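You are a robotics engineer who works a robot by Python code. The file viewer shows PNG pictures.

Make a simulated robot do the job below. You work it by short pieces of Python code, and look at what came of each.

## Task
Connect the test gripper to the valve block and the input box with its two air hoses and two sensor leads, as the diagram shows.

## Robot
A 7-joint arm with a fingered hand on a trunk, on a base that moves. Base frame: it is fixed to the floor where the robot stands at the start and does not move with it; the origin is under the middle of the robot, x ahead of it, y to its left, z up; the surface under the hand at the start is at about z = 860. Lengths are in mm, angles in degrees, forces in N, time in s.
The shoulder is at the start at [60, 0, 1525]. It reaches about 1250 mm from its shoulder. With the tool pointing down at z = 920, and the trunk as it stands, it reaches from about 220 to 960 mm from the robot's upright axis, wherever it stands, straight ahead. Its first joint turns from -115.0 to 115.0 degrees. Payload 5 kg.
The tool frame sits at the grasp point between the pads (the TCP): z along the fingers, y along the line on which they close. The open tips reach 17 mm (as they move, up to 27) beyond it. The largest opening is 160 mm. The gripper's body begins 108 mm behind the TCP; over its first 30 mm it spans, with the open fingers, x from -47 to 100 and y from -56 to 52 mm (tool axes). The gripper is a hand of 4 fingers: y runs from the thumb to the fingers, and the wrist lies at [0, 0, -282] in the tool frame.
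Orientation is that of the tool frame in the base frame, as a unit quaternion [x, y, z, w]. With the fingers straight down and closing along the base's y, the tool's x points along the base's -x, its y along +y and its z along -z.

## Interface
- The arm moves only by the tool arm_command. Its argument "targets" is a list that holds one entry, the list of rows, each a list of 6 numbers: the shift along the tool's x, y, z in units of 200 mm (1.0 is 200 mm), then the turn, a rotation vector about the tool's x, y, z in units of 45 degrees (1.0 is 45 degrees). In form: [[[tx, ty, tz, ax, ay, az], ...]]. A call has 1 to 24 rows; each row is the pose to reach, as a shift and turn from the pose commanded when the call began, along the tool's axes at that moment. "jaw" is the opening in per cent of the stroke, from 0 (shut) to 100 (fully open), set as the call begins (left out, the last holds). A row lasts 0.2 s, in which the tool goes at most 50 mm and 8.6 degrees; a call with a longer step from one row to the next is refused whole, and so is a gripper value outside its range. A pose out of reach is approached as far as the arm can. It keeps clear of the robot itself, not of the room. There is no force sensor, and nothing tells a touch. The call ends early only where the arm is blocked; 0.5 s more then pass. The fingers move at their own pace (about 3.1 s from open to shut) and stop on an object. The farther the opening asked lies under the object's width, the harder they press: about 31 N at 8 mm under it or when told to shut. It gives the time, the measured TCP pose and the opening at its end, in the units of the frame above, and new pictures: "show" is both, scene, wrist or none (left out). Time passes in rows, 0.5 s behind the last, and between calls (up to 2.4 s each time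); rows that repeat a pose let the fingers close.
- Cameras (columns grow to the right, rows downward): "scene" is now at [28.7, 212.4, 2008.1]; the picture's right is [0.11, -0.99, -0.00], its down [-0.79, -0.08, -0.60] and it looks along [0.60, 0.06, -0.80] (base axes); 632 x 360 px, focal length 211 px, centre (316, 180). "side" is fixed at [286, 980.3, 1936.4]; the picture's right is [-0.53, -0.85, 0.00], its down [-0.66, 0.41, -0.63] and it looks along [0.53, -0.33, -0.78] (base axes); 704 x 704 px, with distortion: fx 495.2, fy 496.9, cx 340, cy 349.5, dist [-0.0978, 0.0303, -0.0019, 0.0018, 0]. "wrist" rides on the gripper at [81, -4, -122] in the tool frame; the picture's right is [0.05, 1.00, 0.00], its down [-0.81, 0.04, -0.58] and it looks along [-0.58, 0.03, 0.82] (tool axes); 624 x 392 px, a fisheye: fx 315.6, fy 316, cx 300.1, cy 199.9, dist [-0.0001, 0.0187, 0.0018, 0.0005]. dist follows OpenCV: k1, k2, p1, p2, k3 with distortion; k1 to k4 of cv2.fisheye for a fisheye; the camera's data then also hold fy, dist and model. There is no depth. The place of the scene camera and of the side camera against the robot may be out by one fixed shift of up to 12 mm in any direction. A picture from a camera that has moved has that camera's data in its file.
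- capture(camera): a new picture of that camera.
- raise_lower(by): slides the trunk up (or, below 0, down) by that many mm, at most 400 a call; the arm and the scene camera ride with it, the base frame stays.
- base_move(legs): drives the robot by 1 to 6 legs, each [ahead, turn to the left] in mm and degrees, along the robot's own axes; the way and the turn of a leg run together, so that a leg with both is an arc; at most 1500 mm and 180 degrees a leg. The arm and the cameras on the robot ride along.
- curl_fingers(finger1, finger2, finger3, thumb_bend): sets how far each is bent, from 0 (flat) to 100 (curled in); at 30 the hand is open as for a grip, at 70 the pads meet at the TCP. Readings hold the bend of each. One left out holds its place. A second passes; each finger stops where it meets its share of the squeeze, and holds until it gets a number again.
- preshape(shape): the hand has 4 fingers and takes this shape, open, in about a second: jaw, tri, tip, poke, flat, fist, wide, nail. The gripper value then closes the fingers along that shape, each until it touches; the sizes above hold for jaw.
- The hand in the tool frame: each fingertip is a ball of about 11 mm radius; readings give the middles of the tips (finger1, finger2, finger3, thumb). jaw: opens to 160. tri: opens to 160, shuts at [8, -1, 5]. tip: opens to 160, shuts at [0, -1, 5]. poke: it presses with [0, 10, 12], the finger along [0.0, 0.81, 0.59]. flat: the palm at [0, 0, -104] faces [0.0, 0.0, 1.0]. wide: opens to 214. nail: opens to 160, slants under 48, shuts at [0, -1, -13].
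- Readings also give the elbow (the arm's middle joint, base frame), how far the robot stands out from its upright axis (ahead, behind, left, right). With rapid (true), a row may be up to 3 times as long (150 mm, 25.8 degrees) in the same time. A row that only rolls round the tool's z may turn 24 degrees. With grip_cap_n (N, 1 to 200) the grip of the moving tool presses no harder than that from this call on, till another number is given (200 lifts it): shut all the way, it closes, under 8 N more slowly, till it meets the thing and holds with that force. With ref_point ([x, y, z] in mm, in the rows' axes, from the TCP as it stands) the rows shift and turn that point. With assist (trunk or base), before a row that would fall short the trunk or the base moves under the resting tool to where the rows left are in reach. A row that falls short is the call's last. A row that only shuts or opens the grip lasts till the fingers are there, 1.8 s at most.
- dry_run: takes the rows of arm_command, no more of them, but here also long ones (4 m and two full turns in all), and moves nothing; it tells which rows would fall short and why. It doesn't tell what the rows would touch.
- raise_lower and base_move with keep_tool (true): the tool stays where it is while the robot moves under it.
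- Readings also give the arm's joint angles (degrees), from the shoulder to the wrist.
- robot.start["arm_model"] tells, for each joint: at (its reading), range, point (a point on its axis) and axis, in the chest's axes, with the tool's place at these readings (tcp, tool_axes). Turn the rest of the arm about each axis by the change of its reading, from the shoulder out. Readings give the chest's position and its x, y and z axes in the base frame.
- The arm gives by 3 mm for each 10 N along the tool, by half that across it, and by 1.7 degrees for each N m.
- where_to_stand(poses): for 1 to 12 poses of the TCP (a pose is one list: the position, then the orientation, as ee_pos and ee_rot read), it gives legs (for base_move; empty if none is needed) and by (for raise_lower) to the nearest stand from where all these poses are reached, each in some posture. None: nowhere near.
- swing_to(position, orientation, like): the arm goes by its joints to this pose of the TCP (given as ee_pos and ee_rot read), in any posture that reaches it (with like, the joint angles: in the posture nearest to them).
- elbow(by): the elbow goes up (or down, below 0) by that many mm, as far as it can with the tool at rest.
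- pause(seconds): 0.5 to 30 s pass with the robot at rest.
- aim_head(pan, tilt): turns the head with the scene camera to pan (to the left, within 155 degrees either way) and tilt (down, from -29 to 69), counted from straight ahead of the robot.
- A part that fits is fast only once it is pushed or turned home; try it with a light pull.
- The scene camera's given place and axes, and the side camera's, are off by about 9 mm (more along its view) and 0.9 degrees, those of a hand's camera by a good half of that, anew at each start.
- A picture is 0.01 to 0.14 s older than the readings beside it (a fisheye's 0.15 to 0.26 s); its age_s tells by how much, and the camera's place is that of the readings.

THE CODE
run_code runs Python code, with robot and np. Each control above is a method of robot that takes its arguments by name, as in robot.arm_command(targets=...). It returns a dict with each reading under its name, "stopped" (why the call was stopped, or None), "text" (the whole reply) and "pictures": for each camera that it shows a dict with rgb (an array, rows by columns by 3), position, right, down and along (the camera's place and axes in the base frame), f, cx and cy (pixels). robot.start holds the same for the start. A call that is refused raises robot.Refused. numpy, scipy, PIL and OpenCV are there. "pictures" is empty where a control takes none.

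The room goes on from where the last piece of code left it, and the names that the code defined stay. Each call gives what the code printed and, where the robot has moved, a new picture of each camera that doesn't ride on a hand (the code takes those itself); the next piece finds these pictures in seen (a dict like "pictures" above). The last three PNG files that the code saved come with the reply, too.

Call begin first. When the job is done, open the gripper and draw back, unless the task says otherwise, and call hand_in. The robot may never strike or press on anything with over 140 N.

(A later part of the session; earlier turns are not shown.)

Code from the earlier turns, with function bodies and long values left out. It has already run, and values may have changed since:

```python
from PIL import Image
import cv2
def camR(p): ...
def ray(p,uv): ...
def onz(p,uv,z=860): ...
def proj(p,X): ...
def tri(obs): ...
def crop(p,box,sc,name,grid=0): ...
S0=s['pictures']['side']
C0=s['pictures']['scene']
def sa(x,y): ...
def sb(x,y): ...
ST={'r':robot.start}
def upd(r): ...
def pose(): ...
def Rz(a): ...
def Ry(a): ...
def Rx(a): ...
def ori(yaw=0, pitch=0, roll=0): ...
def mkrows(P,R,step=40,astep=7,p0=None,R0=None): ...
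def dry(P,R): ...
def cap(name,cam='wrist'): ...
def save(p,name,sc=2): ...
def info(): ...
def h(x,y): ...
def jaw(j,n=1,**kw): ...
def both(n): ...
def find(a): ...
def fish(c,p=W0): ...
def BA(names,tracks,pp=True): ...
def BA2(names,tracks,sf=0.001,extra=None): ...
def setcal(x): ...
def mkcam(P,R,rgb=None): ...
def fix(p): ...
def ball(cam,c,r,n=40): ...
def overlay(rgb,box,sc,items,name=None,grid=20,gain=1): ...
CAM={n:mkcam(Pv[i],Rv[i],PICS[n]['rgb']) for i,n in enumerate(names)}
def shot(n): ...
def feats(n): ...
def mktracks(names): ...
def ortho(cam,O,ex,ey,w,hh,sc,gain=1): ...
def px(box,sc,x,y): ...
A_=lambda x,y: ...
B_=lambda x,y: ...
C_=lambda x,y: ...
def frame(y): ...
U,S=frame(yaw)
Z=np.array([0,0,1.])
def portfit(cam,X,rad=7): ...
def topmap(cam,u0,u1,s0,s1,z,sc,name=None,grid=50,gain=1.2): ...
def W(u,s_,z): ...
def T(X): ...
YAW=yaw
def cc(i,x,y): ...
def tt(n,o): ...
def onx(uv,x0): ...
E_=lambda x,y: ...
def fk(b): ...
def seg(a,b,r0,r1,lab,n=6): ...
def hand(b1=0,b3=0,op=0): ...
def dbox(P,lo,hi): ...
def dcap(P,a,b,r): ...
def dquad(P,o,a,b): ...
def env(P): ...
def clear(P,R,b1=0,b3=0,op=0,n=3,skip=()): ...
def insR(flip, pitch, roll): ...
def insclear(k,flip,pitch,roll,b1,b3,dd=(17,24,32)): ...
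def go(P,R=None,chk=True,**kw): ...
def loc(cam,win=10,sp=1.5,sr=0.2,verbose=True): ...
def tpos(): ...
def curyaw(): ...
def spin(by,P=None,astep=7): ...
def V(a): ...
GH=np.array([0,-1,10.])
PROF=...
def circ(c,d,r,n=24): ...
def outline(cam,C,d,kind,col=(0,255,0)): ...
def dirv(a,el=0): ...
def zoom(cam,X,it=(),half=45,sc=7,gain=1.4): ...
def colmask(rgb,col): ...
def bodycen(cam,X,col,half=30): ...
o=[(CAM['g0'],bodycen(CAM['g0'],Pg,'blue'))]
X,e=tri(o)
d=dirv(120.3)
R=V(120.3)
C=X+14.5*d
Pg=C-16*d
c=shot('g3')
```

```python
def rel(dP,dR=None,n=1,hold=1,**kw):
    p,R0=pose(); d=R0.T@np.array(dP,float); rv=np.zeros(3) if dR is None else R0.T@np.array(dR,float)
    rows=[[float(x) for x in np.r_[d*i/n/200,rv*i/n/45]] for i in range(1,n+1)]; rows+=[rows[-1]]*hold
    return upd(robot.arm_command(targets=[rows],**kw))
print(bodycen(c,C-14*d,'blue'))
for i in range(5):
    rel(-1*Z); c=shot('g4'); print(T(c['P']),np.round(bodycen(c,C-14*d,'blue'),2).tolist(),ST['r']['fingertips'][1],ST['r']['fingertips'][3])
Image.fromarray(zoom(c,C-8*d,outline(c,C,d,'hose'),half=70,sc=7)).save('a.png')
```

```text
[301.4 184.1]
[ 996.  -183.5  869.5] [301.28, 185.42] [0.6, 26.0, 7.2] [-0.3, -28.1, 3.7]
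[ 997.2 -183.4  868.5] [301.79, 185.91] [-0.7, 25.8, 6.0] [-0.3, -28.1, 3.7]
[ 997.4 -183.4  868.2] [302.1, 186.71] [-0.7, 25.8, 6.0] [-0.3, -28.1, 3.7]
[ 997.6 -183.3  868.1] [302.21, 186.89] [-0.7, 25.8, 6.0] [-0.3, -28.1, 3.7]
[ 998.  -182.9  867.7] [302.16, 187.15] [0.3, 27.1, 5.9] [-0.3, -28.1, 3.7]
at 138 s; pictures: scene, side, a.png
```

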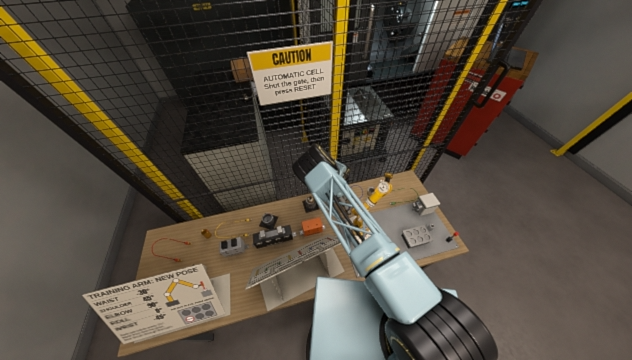

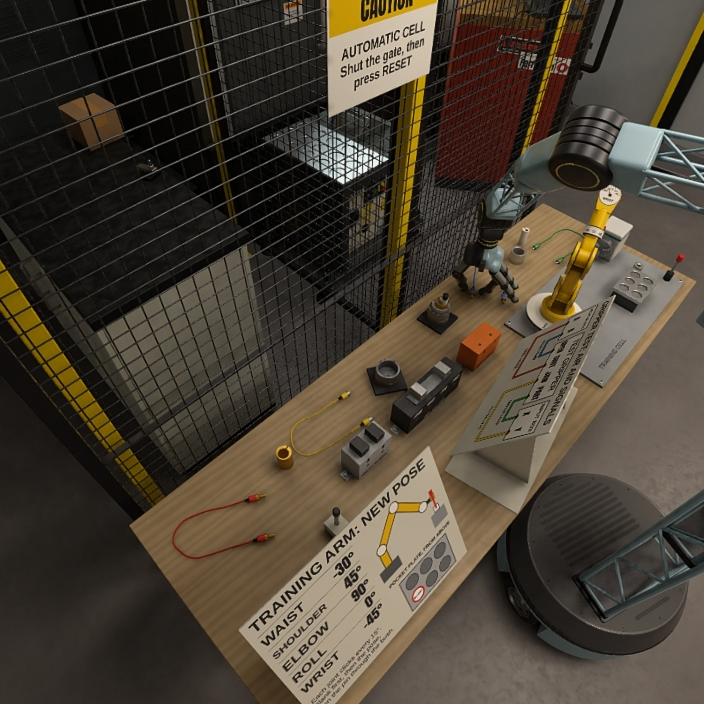

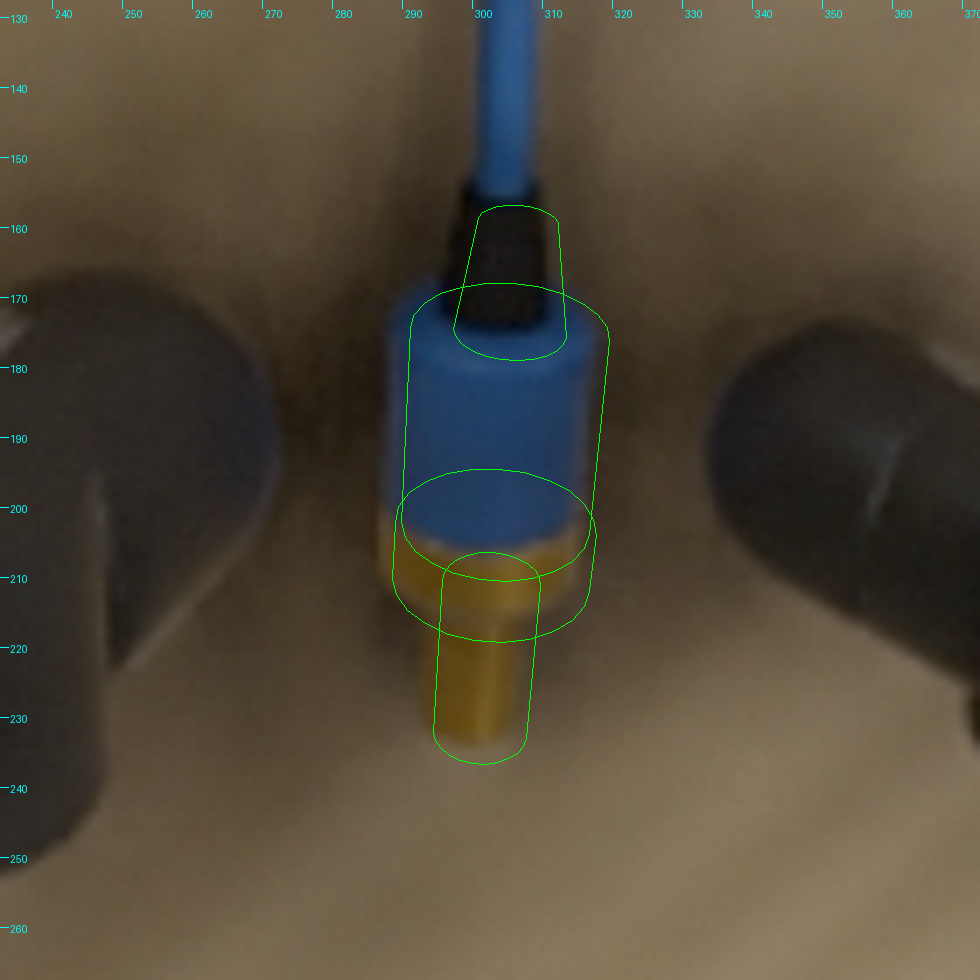

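```python
rel(1.2*Z); c0=shot('g5')
r=jaw(0,1); r=jaw(0,3); print(r['width'],r['fingertips'],r['bend']); c1=shot('g6')
r=rel(25*Z,n=4); print(r['width'],r['fingertips'],r['bend']); c2=shot('g7')
def tz(c,it=(),box=(255,135,350,250),sc=5,gain=1.5): return np.array(overlay(c['rgb'],box,sc,it,None,10,gain))
Image.fromarray(np.hstack([tz(c) for c in (c0,c1,c2)])).save('a.png')
```

```text
8.3 [[30.0, 114.5, -6.2], [-0.6, 15.3, 5.3], [-29.7, 119.1, -10.3], [0.9, -17.0, 4.0]] [9.0, 68.0, 7.0, 68.0]
8.3 [[31.0, 117.9, -9.2], [-0.6, 15.3, 5.3], [-29.9, 117.7, -8.8], [0.9, -17.0, 4.0]] [6.0, 68.0, 7.0, 68.0]
at 141 s; pictures: scene, side, a.png
```

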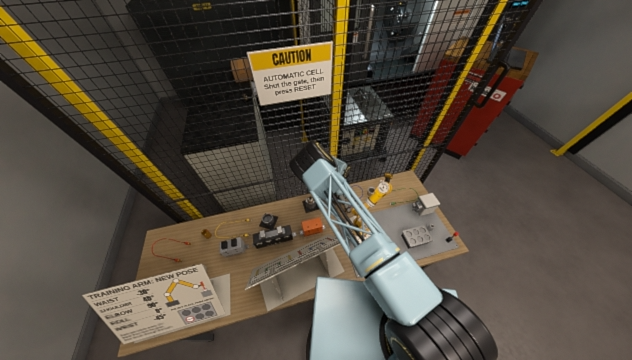

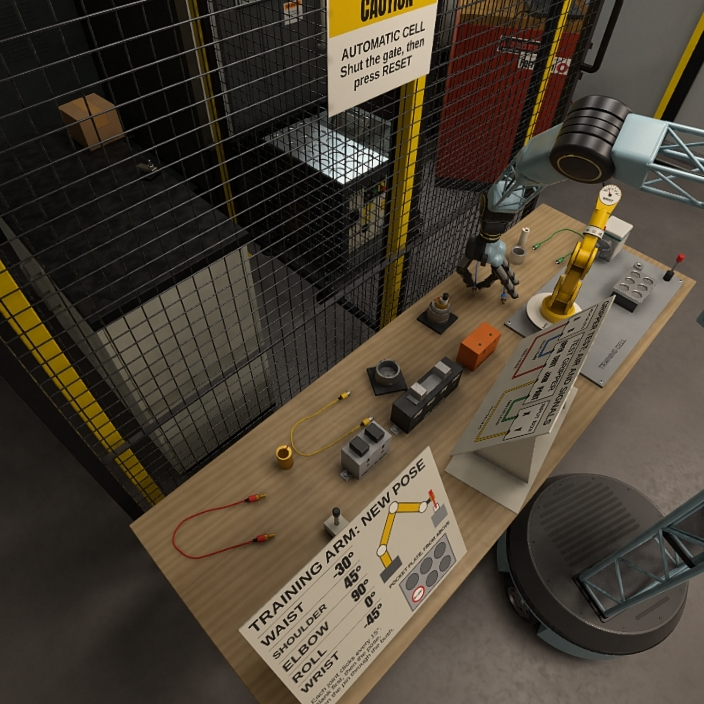

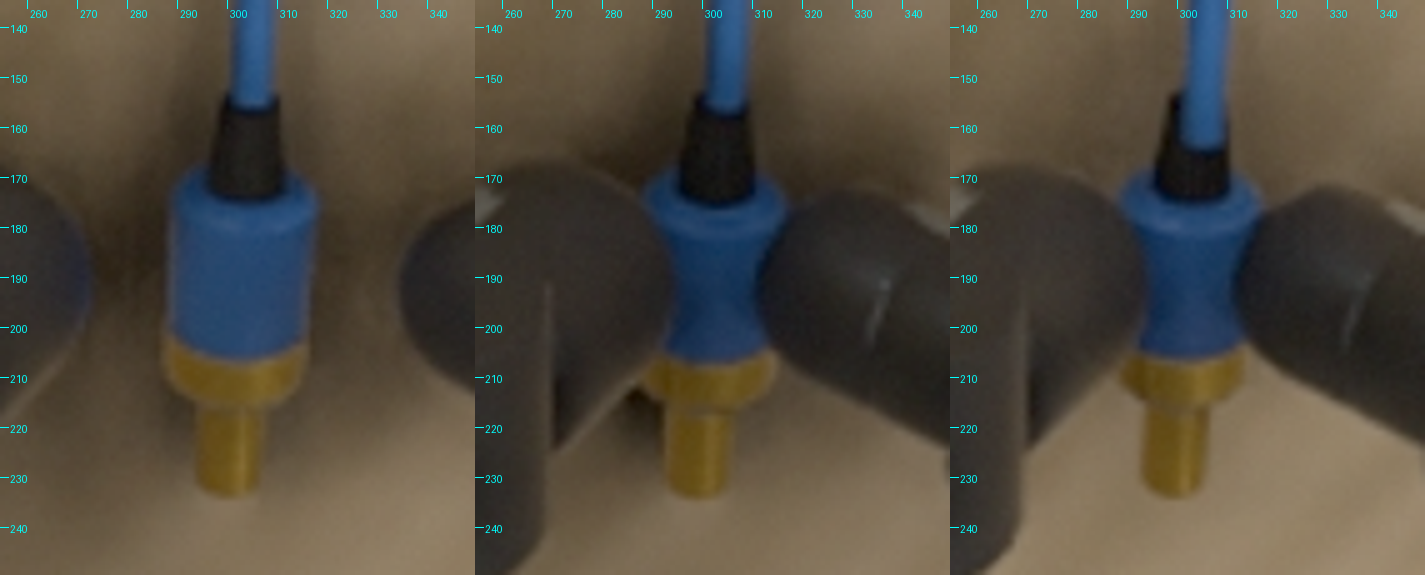

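```python
def sv(box=(400,150,600,350),sc=3):
    q=cap('s','side'); return np.array(crop(q,box,sc,None))
sd=[];ims=[]
for P in (W(995,-175,1000),W(985,-165,1150),W(970,-150,1290)):
    go(P,R,step=20); c=shot('g8'); ims.append(tz(c)); sd.append(sv((400,50,600,350),2.4)); print(ST['r']['width'])
Image.fromarray(np.hstack(ims)).save('a.png'); Image.fromarray(np.hstack(sd)).save('b.png'); save(c,'c.png'); info()
```

```text
go: off by [ 2.3  0.8 -1.9]
8.3
8.3
8.3
pos [978.8, 65.9, 1291.3] rot [0.917, -0.398, 0.002, 0.001] w 8.3 J [-51.2, 53.3, -52.6, 97.7, 50.4, 55.5, 108.5] elbow [613.7, 224.7, 1812.1] base [231.6, -33.3, -7.5] chest [230.5, -29.8, 1533.1]
at 150 s; pictures: scene, side, a.png, b.png, c.png
```

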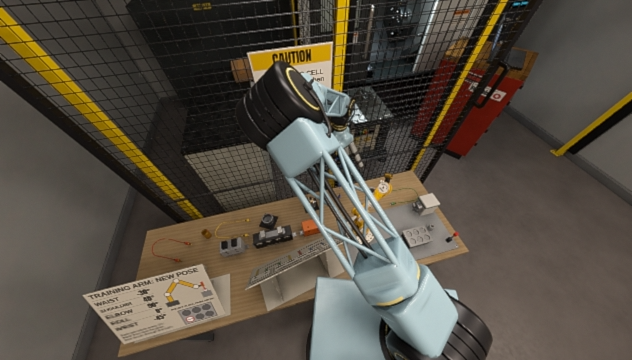

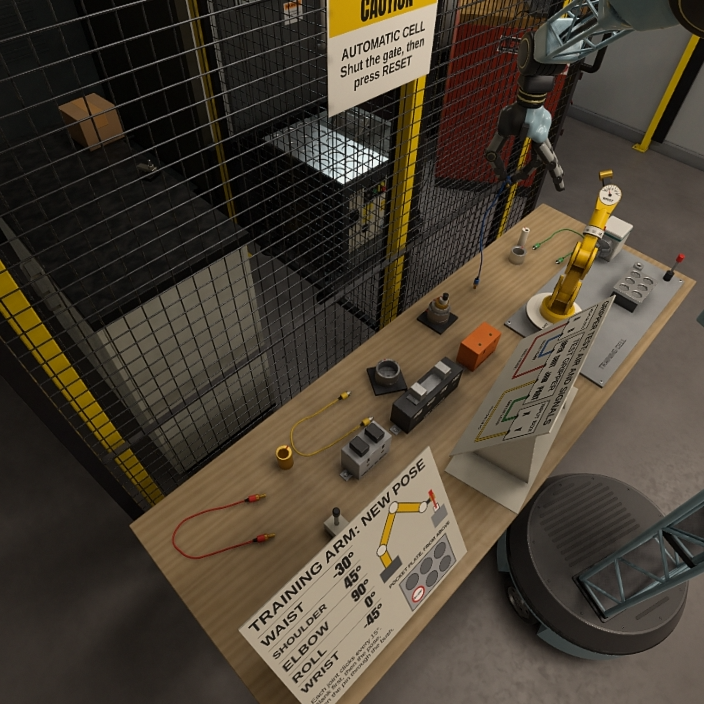

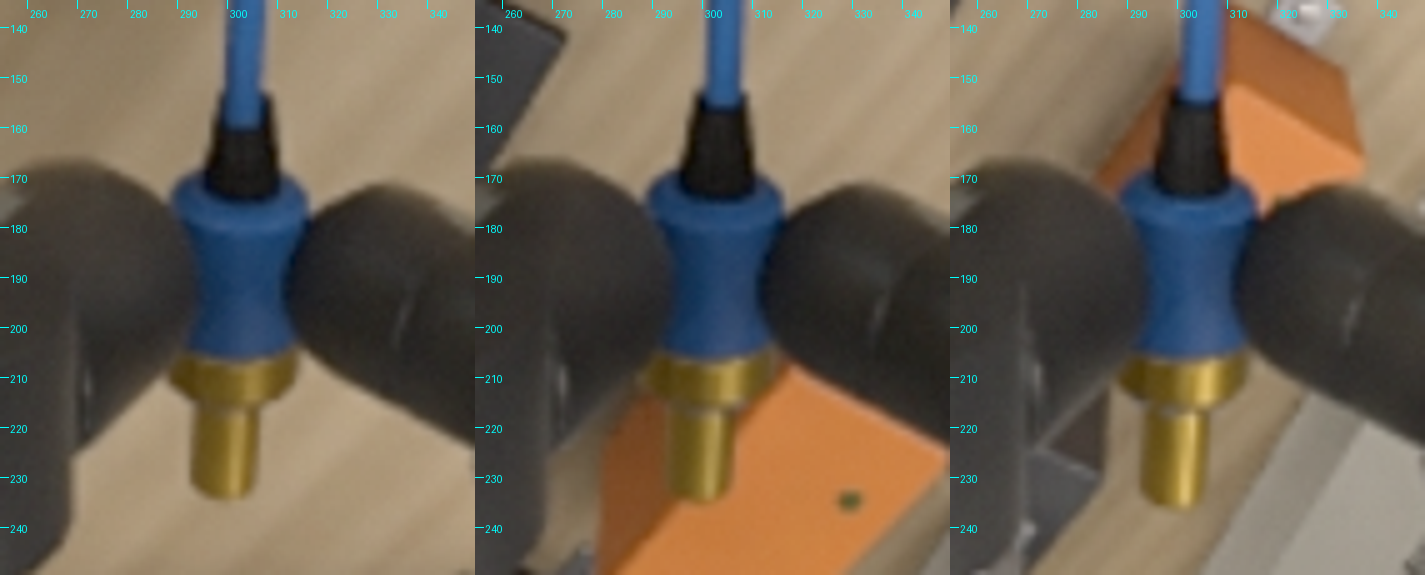

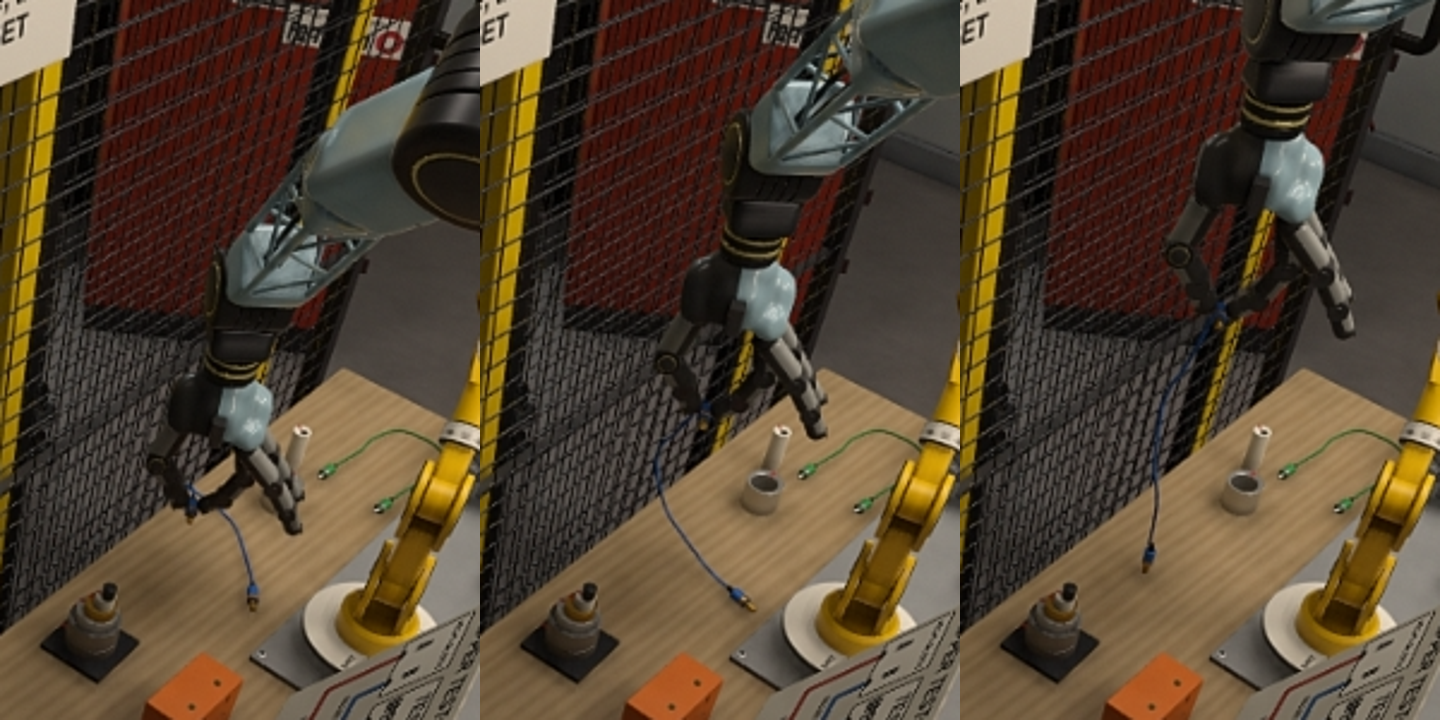

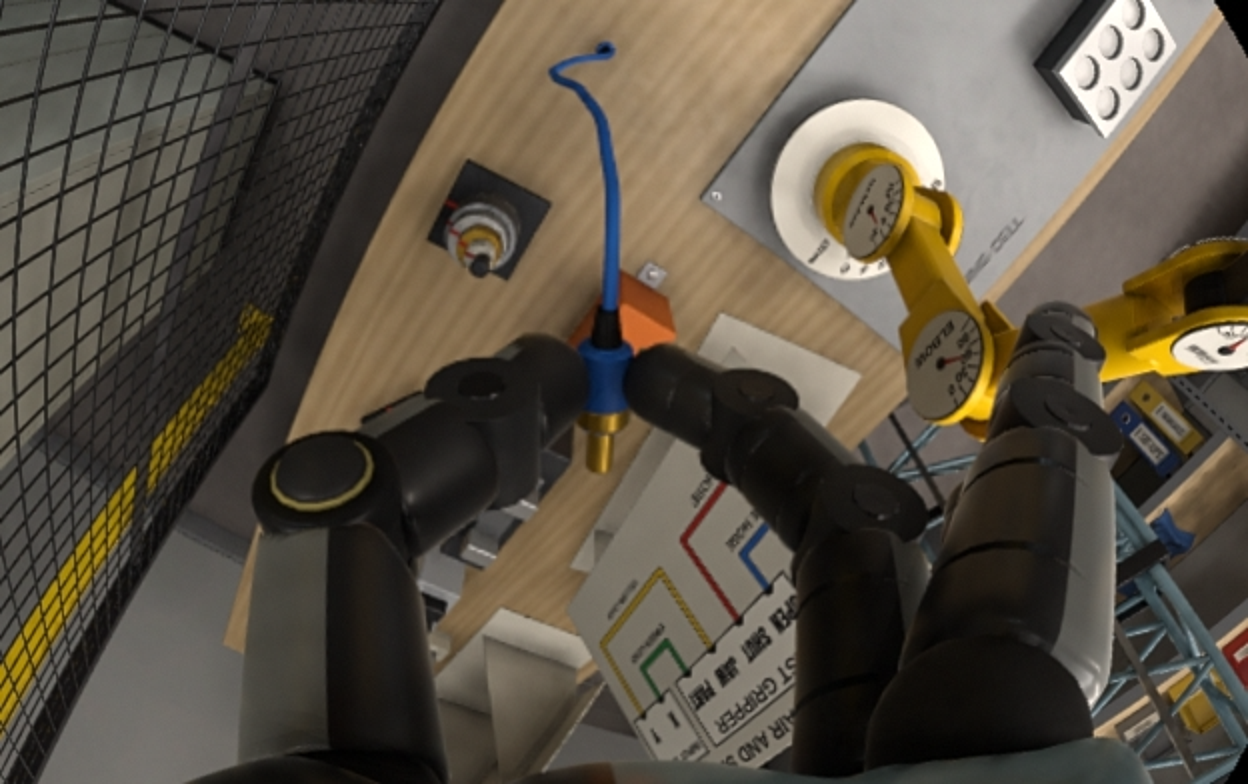

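```python
print(T(tri([(cap('s','side'),(477,282)),(c,h(604,49))])[0]))
go(W(940,-110,1420),R,step=25)
spin(239.7,W(900,150,1420),astep=7); info()
go(W(810,430,1420),V(0),step=25); upd(robot.pause(seconds=1)); c=shot('g9'); info()
save(c,'a.png'); Image.fromarray(tz(c)).save('b.png')
```

```text
[ 999.9 -203.8  863.4]
pos [844.2, 343.8, 1419.1] rot [-0.112, 0.994, -0.001, 0.0] w 6.6 J [-45.9, 29.3, -5.3, 98.3, 3.1, 52.7, -70.8] elbow [508.9, 135.9, 1949.1] base [231.6, -33.3, -7.5] chest [229.9, -28.7, 1532.7]
pos [696.2, 594.8, 1419.5] rot [-0.11, 0.994, 0.001, 0.0] w 6.1 J [-66.5, 37.1, -2.9, 84.2, 2.1, 58.6, -47.0] elbow [464.5, 249.5, 1905.2] base [231.6, -33.3, -7.5] chest [229.9, -28.7, 1532.4]
at 169 s; pictures: scene, side, a.png, b.png
```

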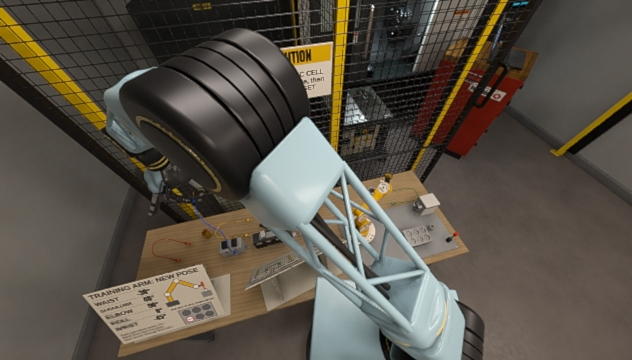

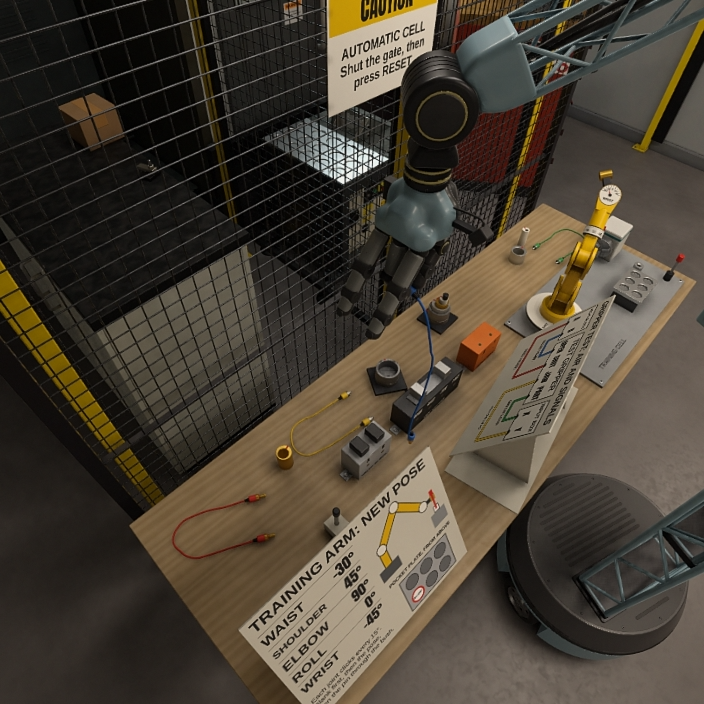

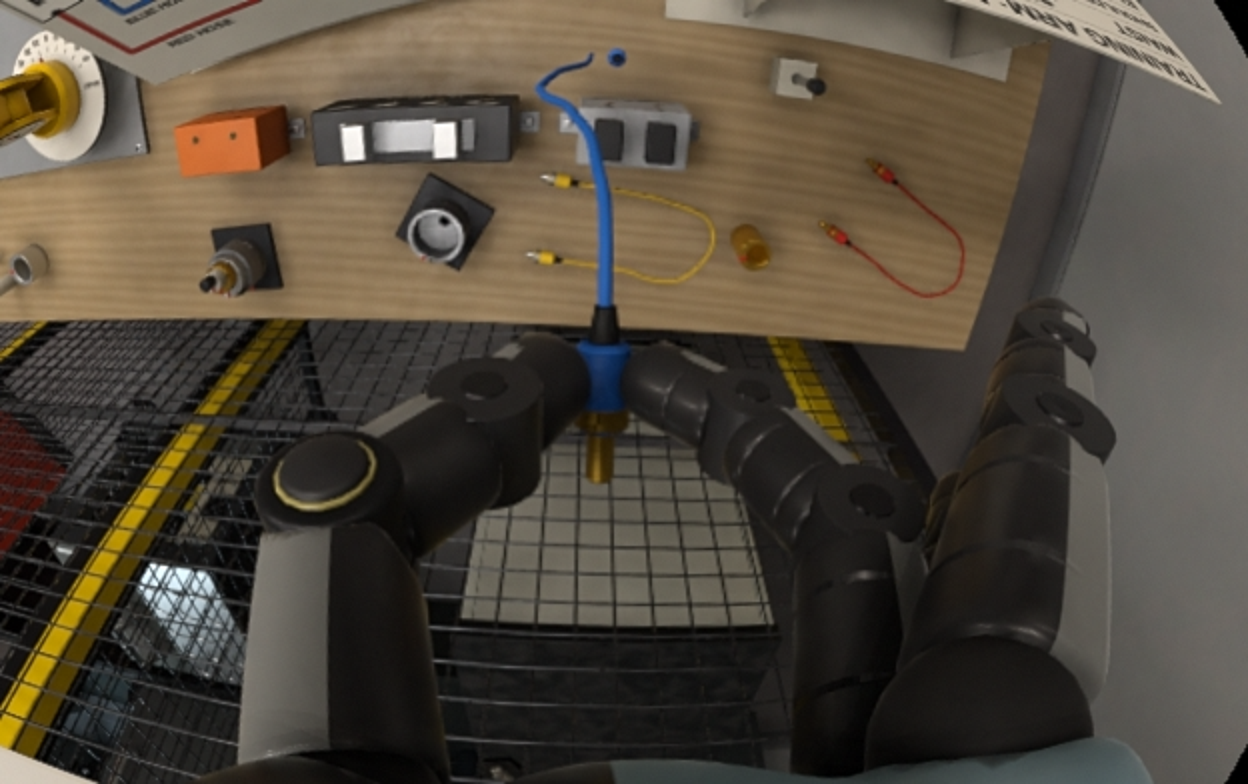

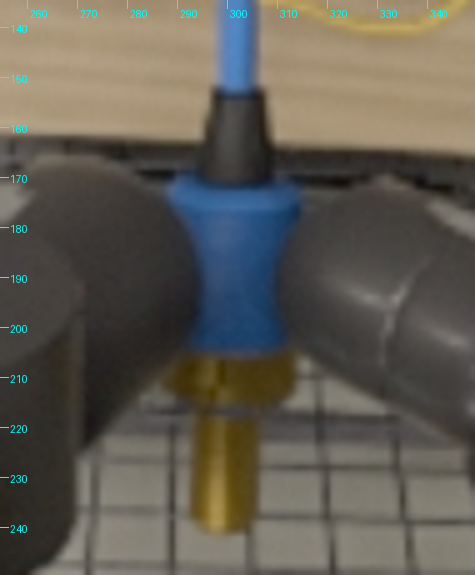

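```python
print(T(tri([(seen['side'],(411,437)),(c,h(617,57))])[0]))
go(W(815,430,1290),V(0),step=25,chk=False); c=shot('g10'); s1=sv((330,250,530,520),2.6)
go(W(765,430,1215),V(0),step=25,chk=False); c1=shot('g11'); s2=sv((330,250,530,520),2.6); print(ST['r']['width'])
Image.fromarray(np.vstack([c['rgb'],c1['rgb']])).resize((1248,1568)).save('a.png'); Image.fromarray(np.hstack([s1,s2])).save('b.png')
```

```text
[ 750.8  440.9 1022.4]
0.0
at 176 s; pictures: scene, side, a.png, b.png
```

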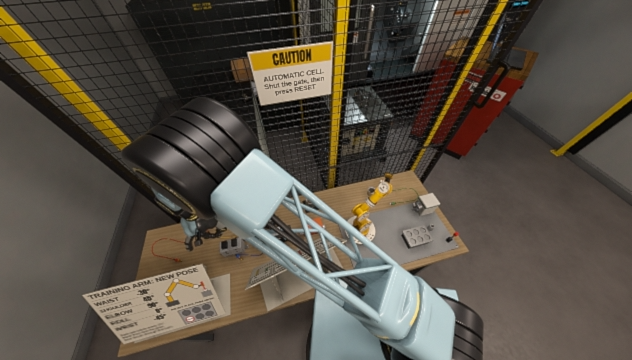

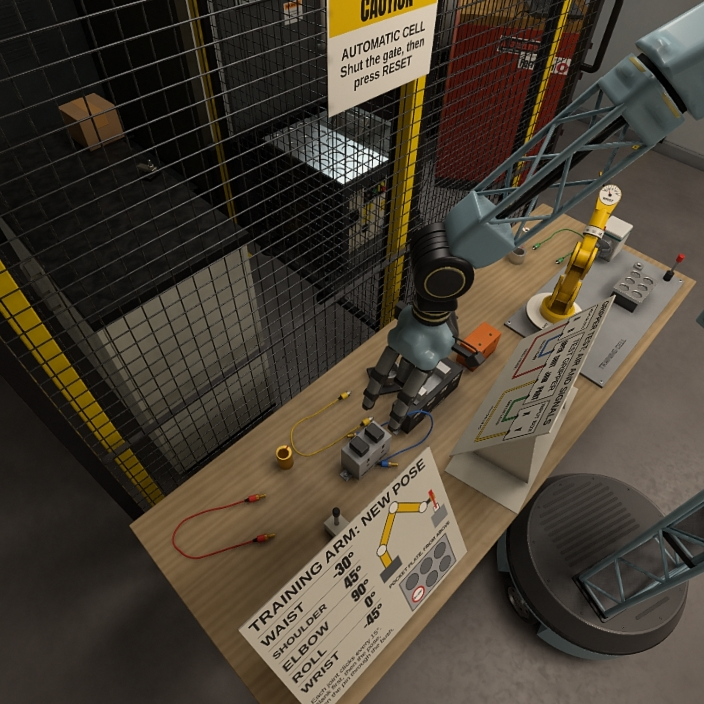

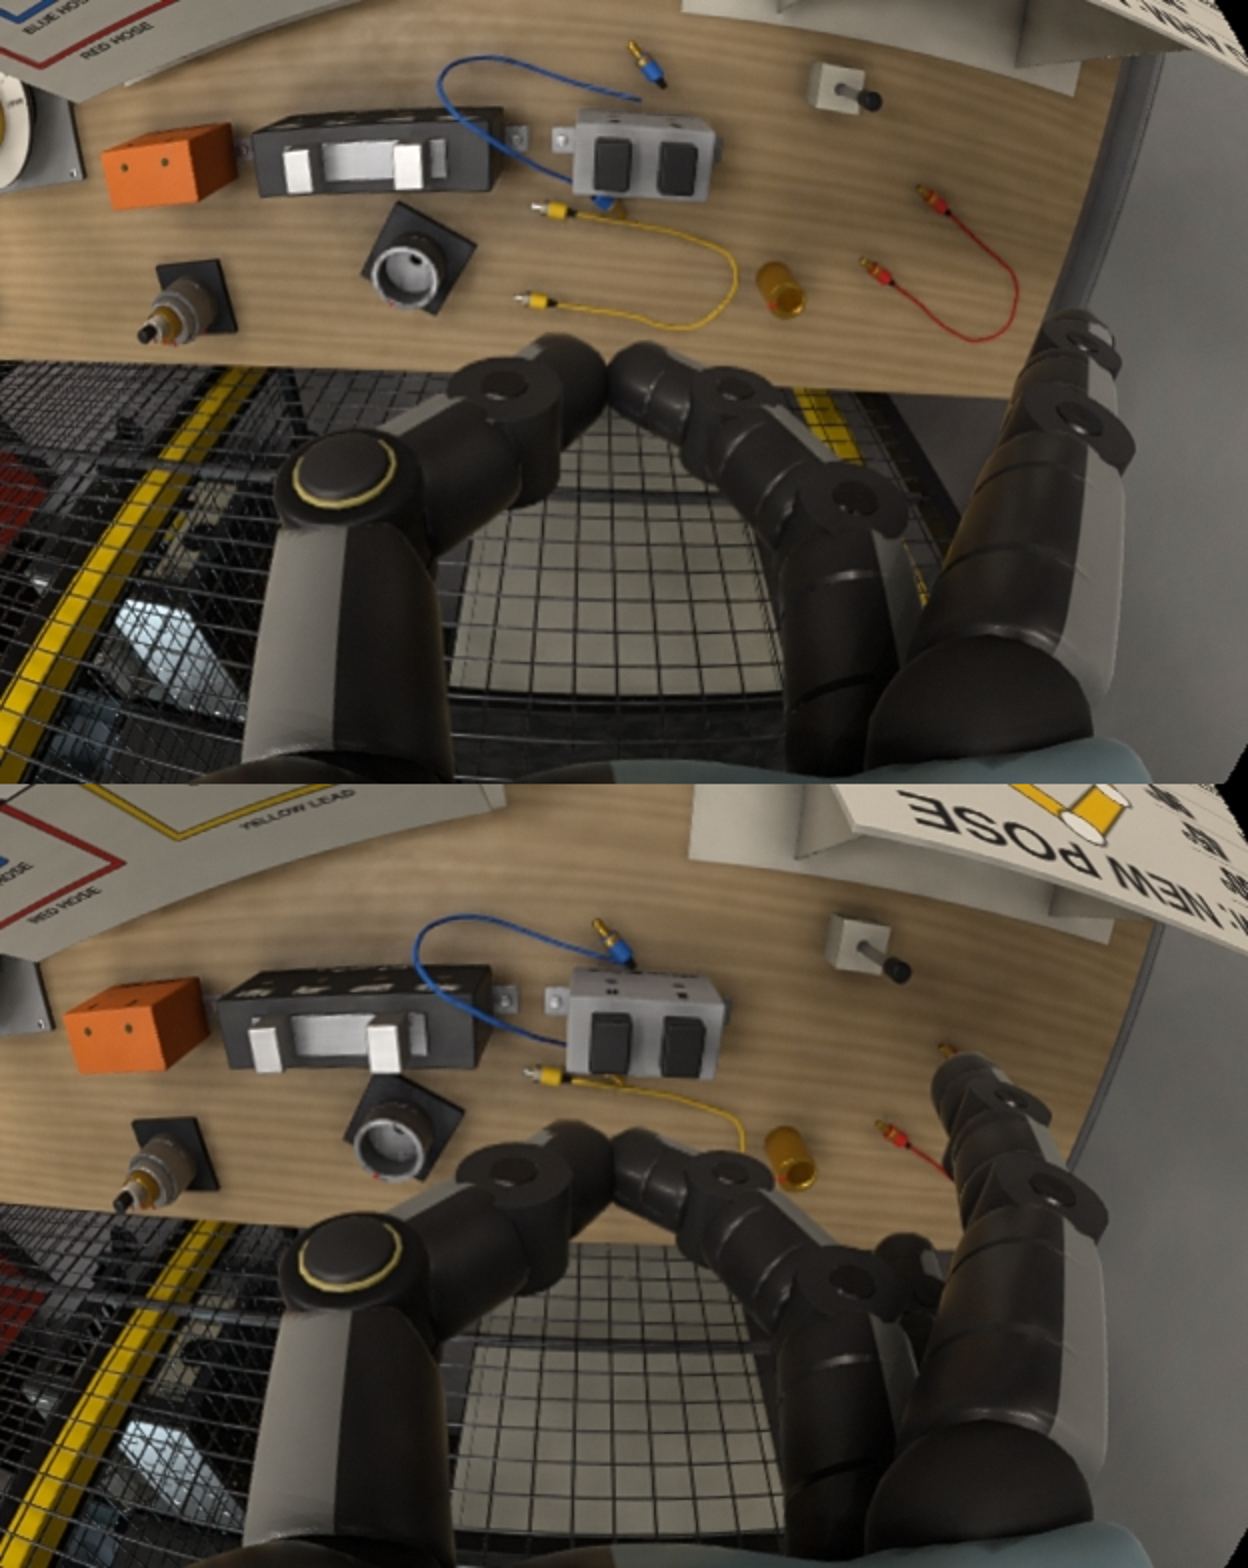

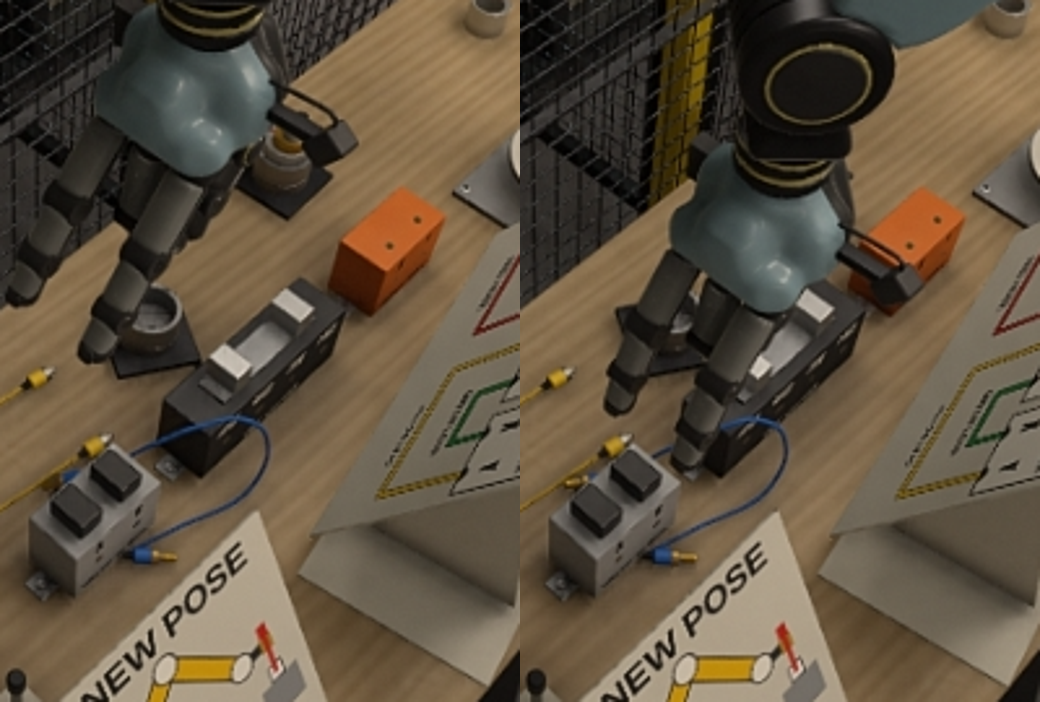

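```python
r=upd(robot.preshape(shape='tip')); jaw(60,1)
go(W(790,430,1080),V(0),hold=2); c=shot('h0'); save(c,'a.png')
go(W(900,430,1100),ori(YAW,-15),hold=2); c=shot('h1'); save(c,'b.png'); loc(c)
Image.fromarray(sv((330,370,470,500),7)).save('c.png')
```

```text
loc: n 30 inl 15 dP(usz) [0.9 1.1 1. ] dR [-0.15, 0.09, -0.14]
at 182 s; pictures: scene, side, a.png, b.png, c.png
```

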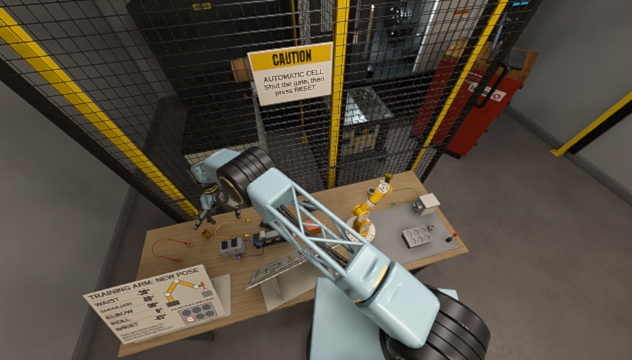

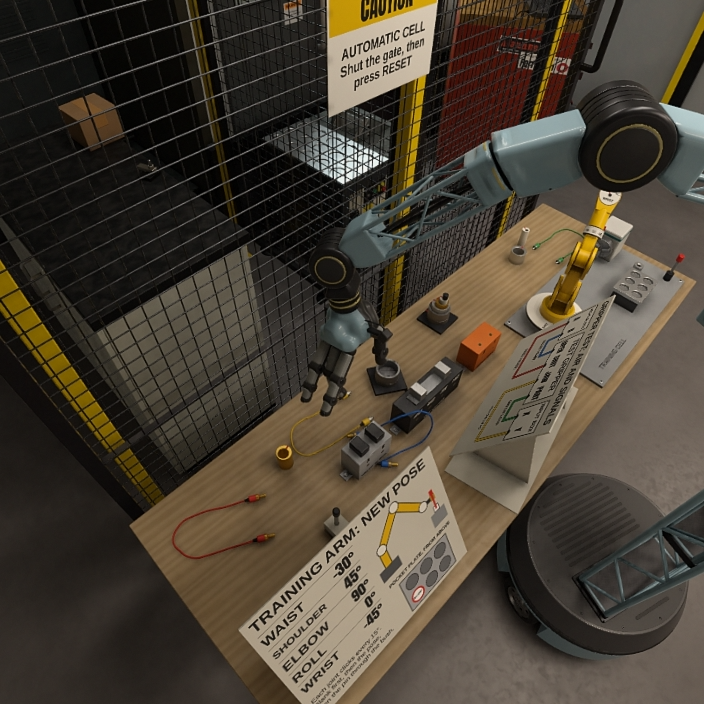

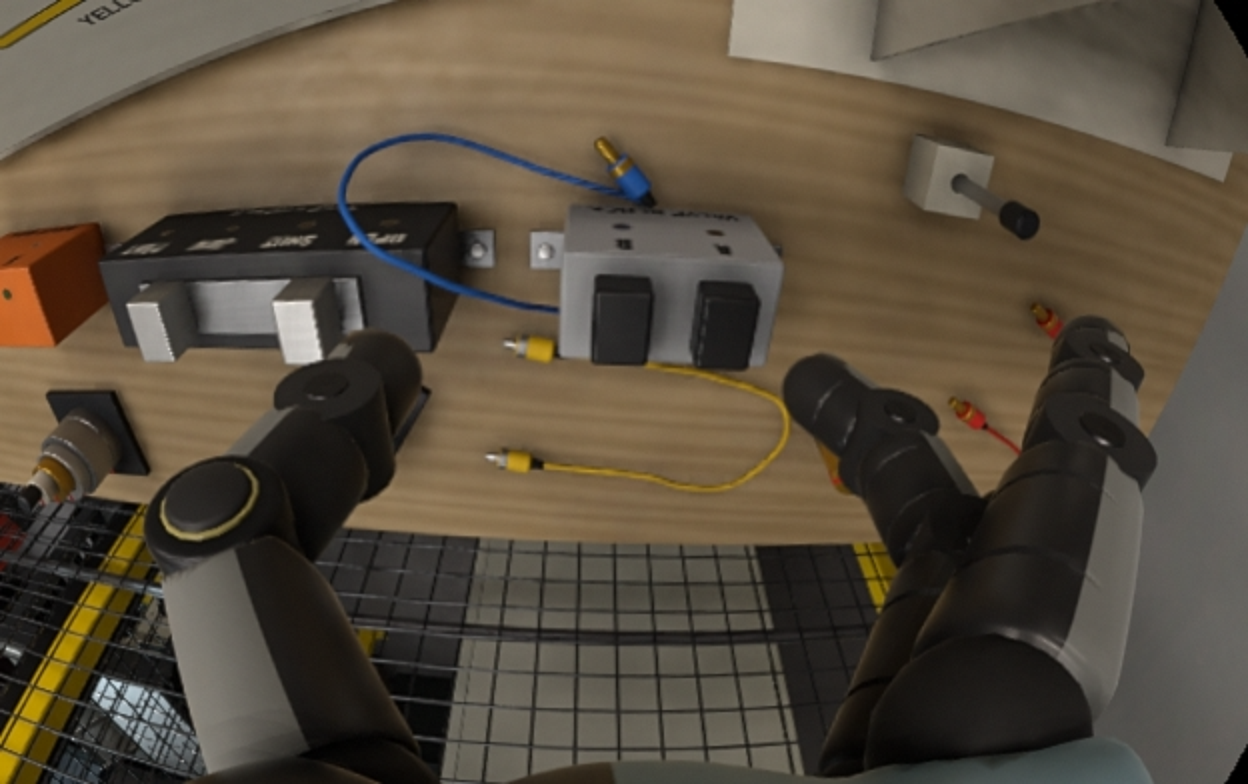

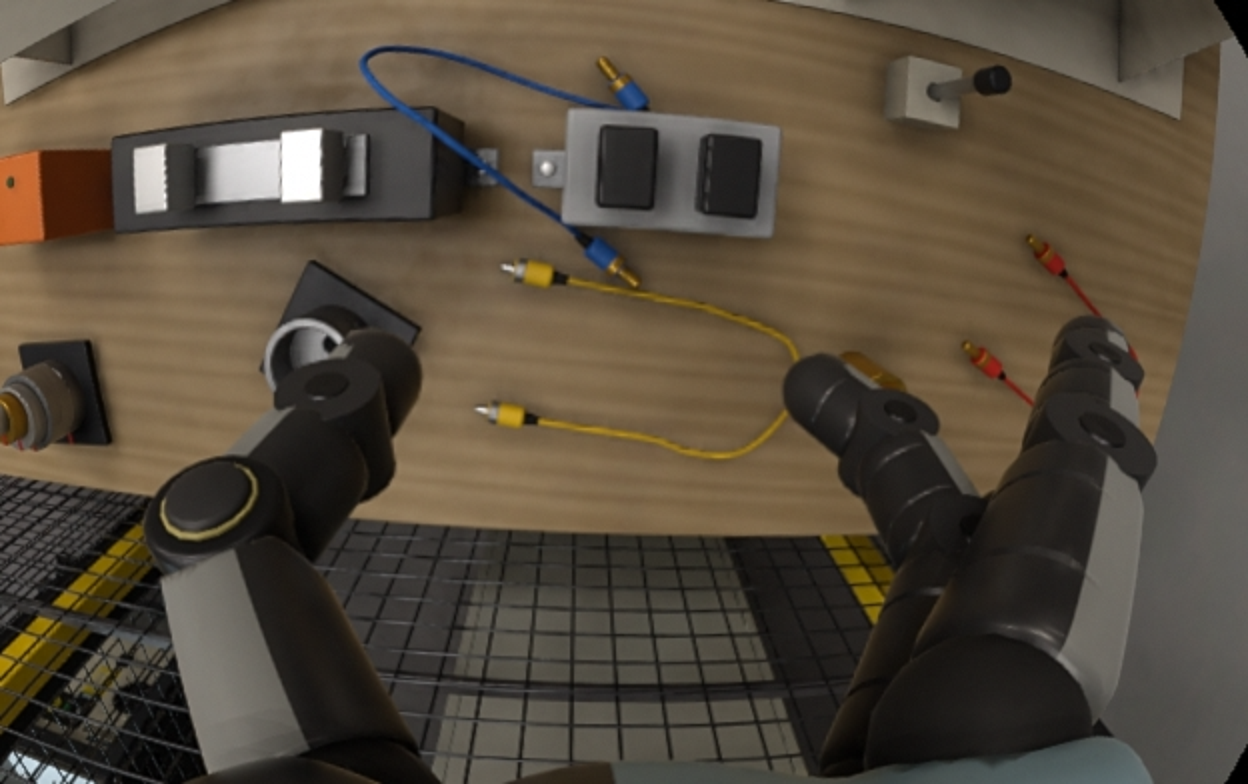

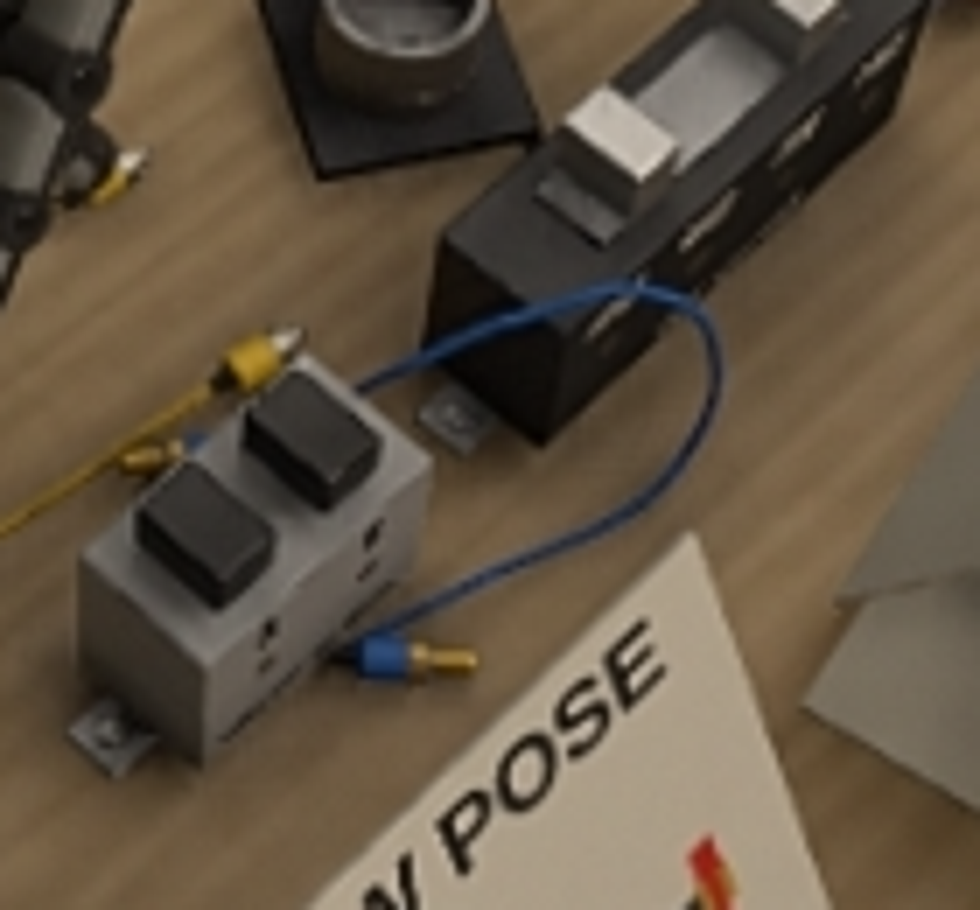

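```python
from scipy import ndimage as ndi
go(W(830,350,1090),ori(YAW,-10),hold=2); shot('h2')
go(W(810,260,1080),ori(YAW,-5),hold=2); shot('h3')
def cordvox(ns,col,lo,hi,st=2,th=0.08):
    g=np.stack(np.meshgrid(*[np.arange(a,b,st) for a,b in zip(lo,hi)],indexing='ij'),-1).reshape(-1,3).astype(float)
    X=g[:,:1]*U+g[:,1:2]*S+g[:,2:]*Z; sc=[]
    for n in ns:
        c=CAM[n]; m=colmask(c['rgb'],col)>th; dt=ndi.distance_transform_edt(~m)-ndi.distance_transform_edt(m)*0.5
        uv=proj(c,X); sc.append(ndi.map_coordinates(dt,[uv[:,1],uv[:,0]],order=1,mode='constant',cval=5))
    sc=np.array(sc); return g,sc
g,sc=cordvox(['h0','h1','h2','h3'],'blue',(720,260,850),(920,480,1000))
q=g[sc.max(0)<0.6]; print(len(q))
# cluster along the cord
left=q.copy(); pts=[]
while len(left):
    p=left[np.argmax(left[:,2])]; m=np.linalg.norm(left-p,axis=1)<14; pts.append(left[m].mean(0)); left=left[~m]
for p in sorted(pts,key=lambda p:np.arctan2(p[0]-815,-(p[1]-420))): print(p)
Image.fromarray(np.vstack([CAM['h2']['rgb'],CAM['h3']['rgb']])).resize((1248,1568)).save('a.png')
```

```text
2596
[797.6 453.  853.9]
[798.1 450.9 863.7]
[797.7 444.4 852.8]
[792.1 449.1 858.3]
[794.6 445.6 871.4]
[799.6 438.6 864.7]
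[795.3 442.7 881.6]
[799.3 427.7 854.5]
[796.5 417.2 860.5]
[794.4 407.7 852. ]
[792.3 401.1 858. ]
[789.6 392.2 851.6]
[787.6 388.  860.4]
[783.9 376.5 852.5]
[780.8 369.8 860.8]
[778.  360.5 851.1]
[776.2 355.9 857. ]
[774.1 349.2 851.6]
[772.  342.9 860.9]
[770.7 336.2 854. ]
[769.  327.8 868.1]
[768.8 325.7 861.7]
[769.1 316.4 877.5]
[771.2 308.6 888.9]
[777.3 303.1 904.5]
[784.4 303.1 917.6]
[791.9 308.2 928.6]
[797.3 315.1 940.9]
[797.  309.7 923.7]
[805.3 321.3 935.2]
[808.  327.5 946.4]
[816.2 337.2 940.4]
[816.3 334.3 931.5]
[824.5 345.3 926.8]
[825.1 348.2 935.9]
[831.2 352.9 921.7]
[832.9 357.9 929.8]
[839. 361. 913.]
[838.8 365.  920.7]
[846.4 374.8 911.3]
[848. 374. 904.]
[853.8 385.9 903.1]
[860.1 395.2 894.7]
[866.2 403.4 884.7]
[869.7 406.6 876.9]
at 185 s; pictures: scene, side, a.png
```

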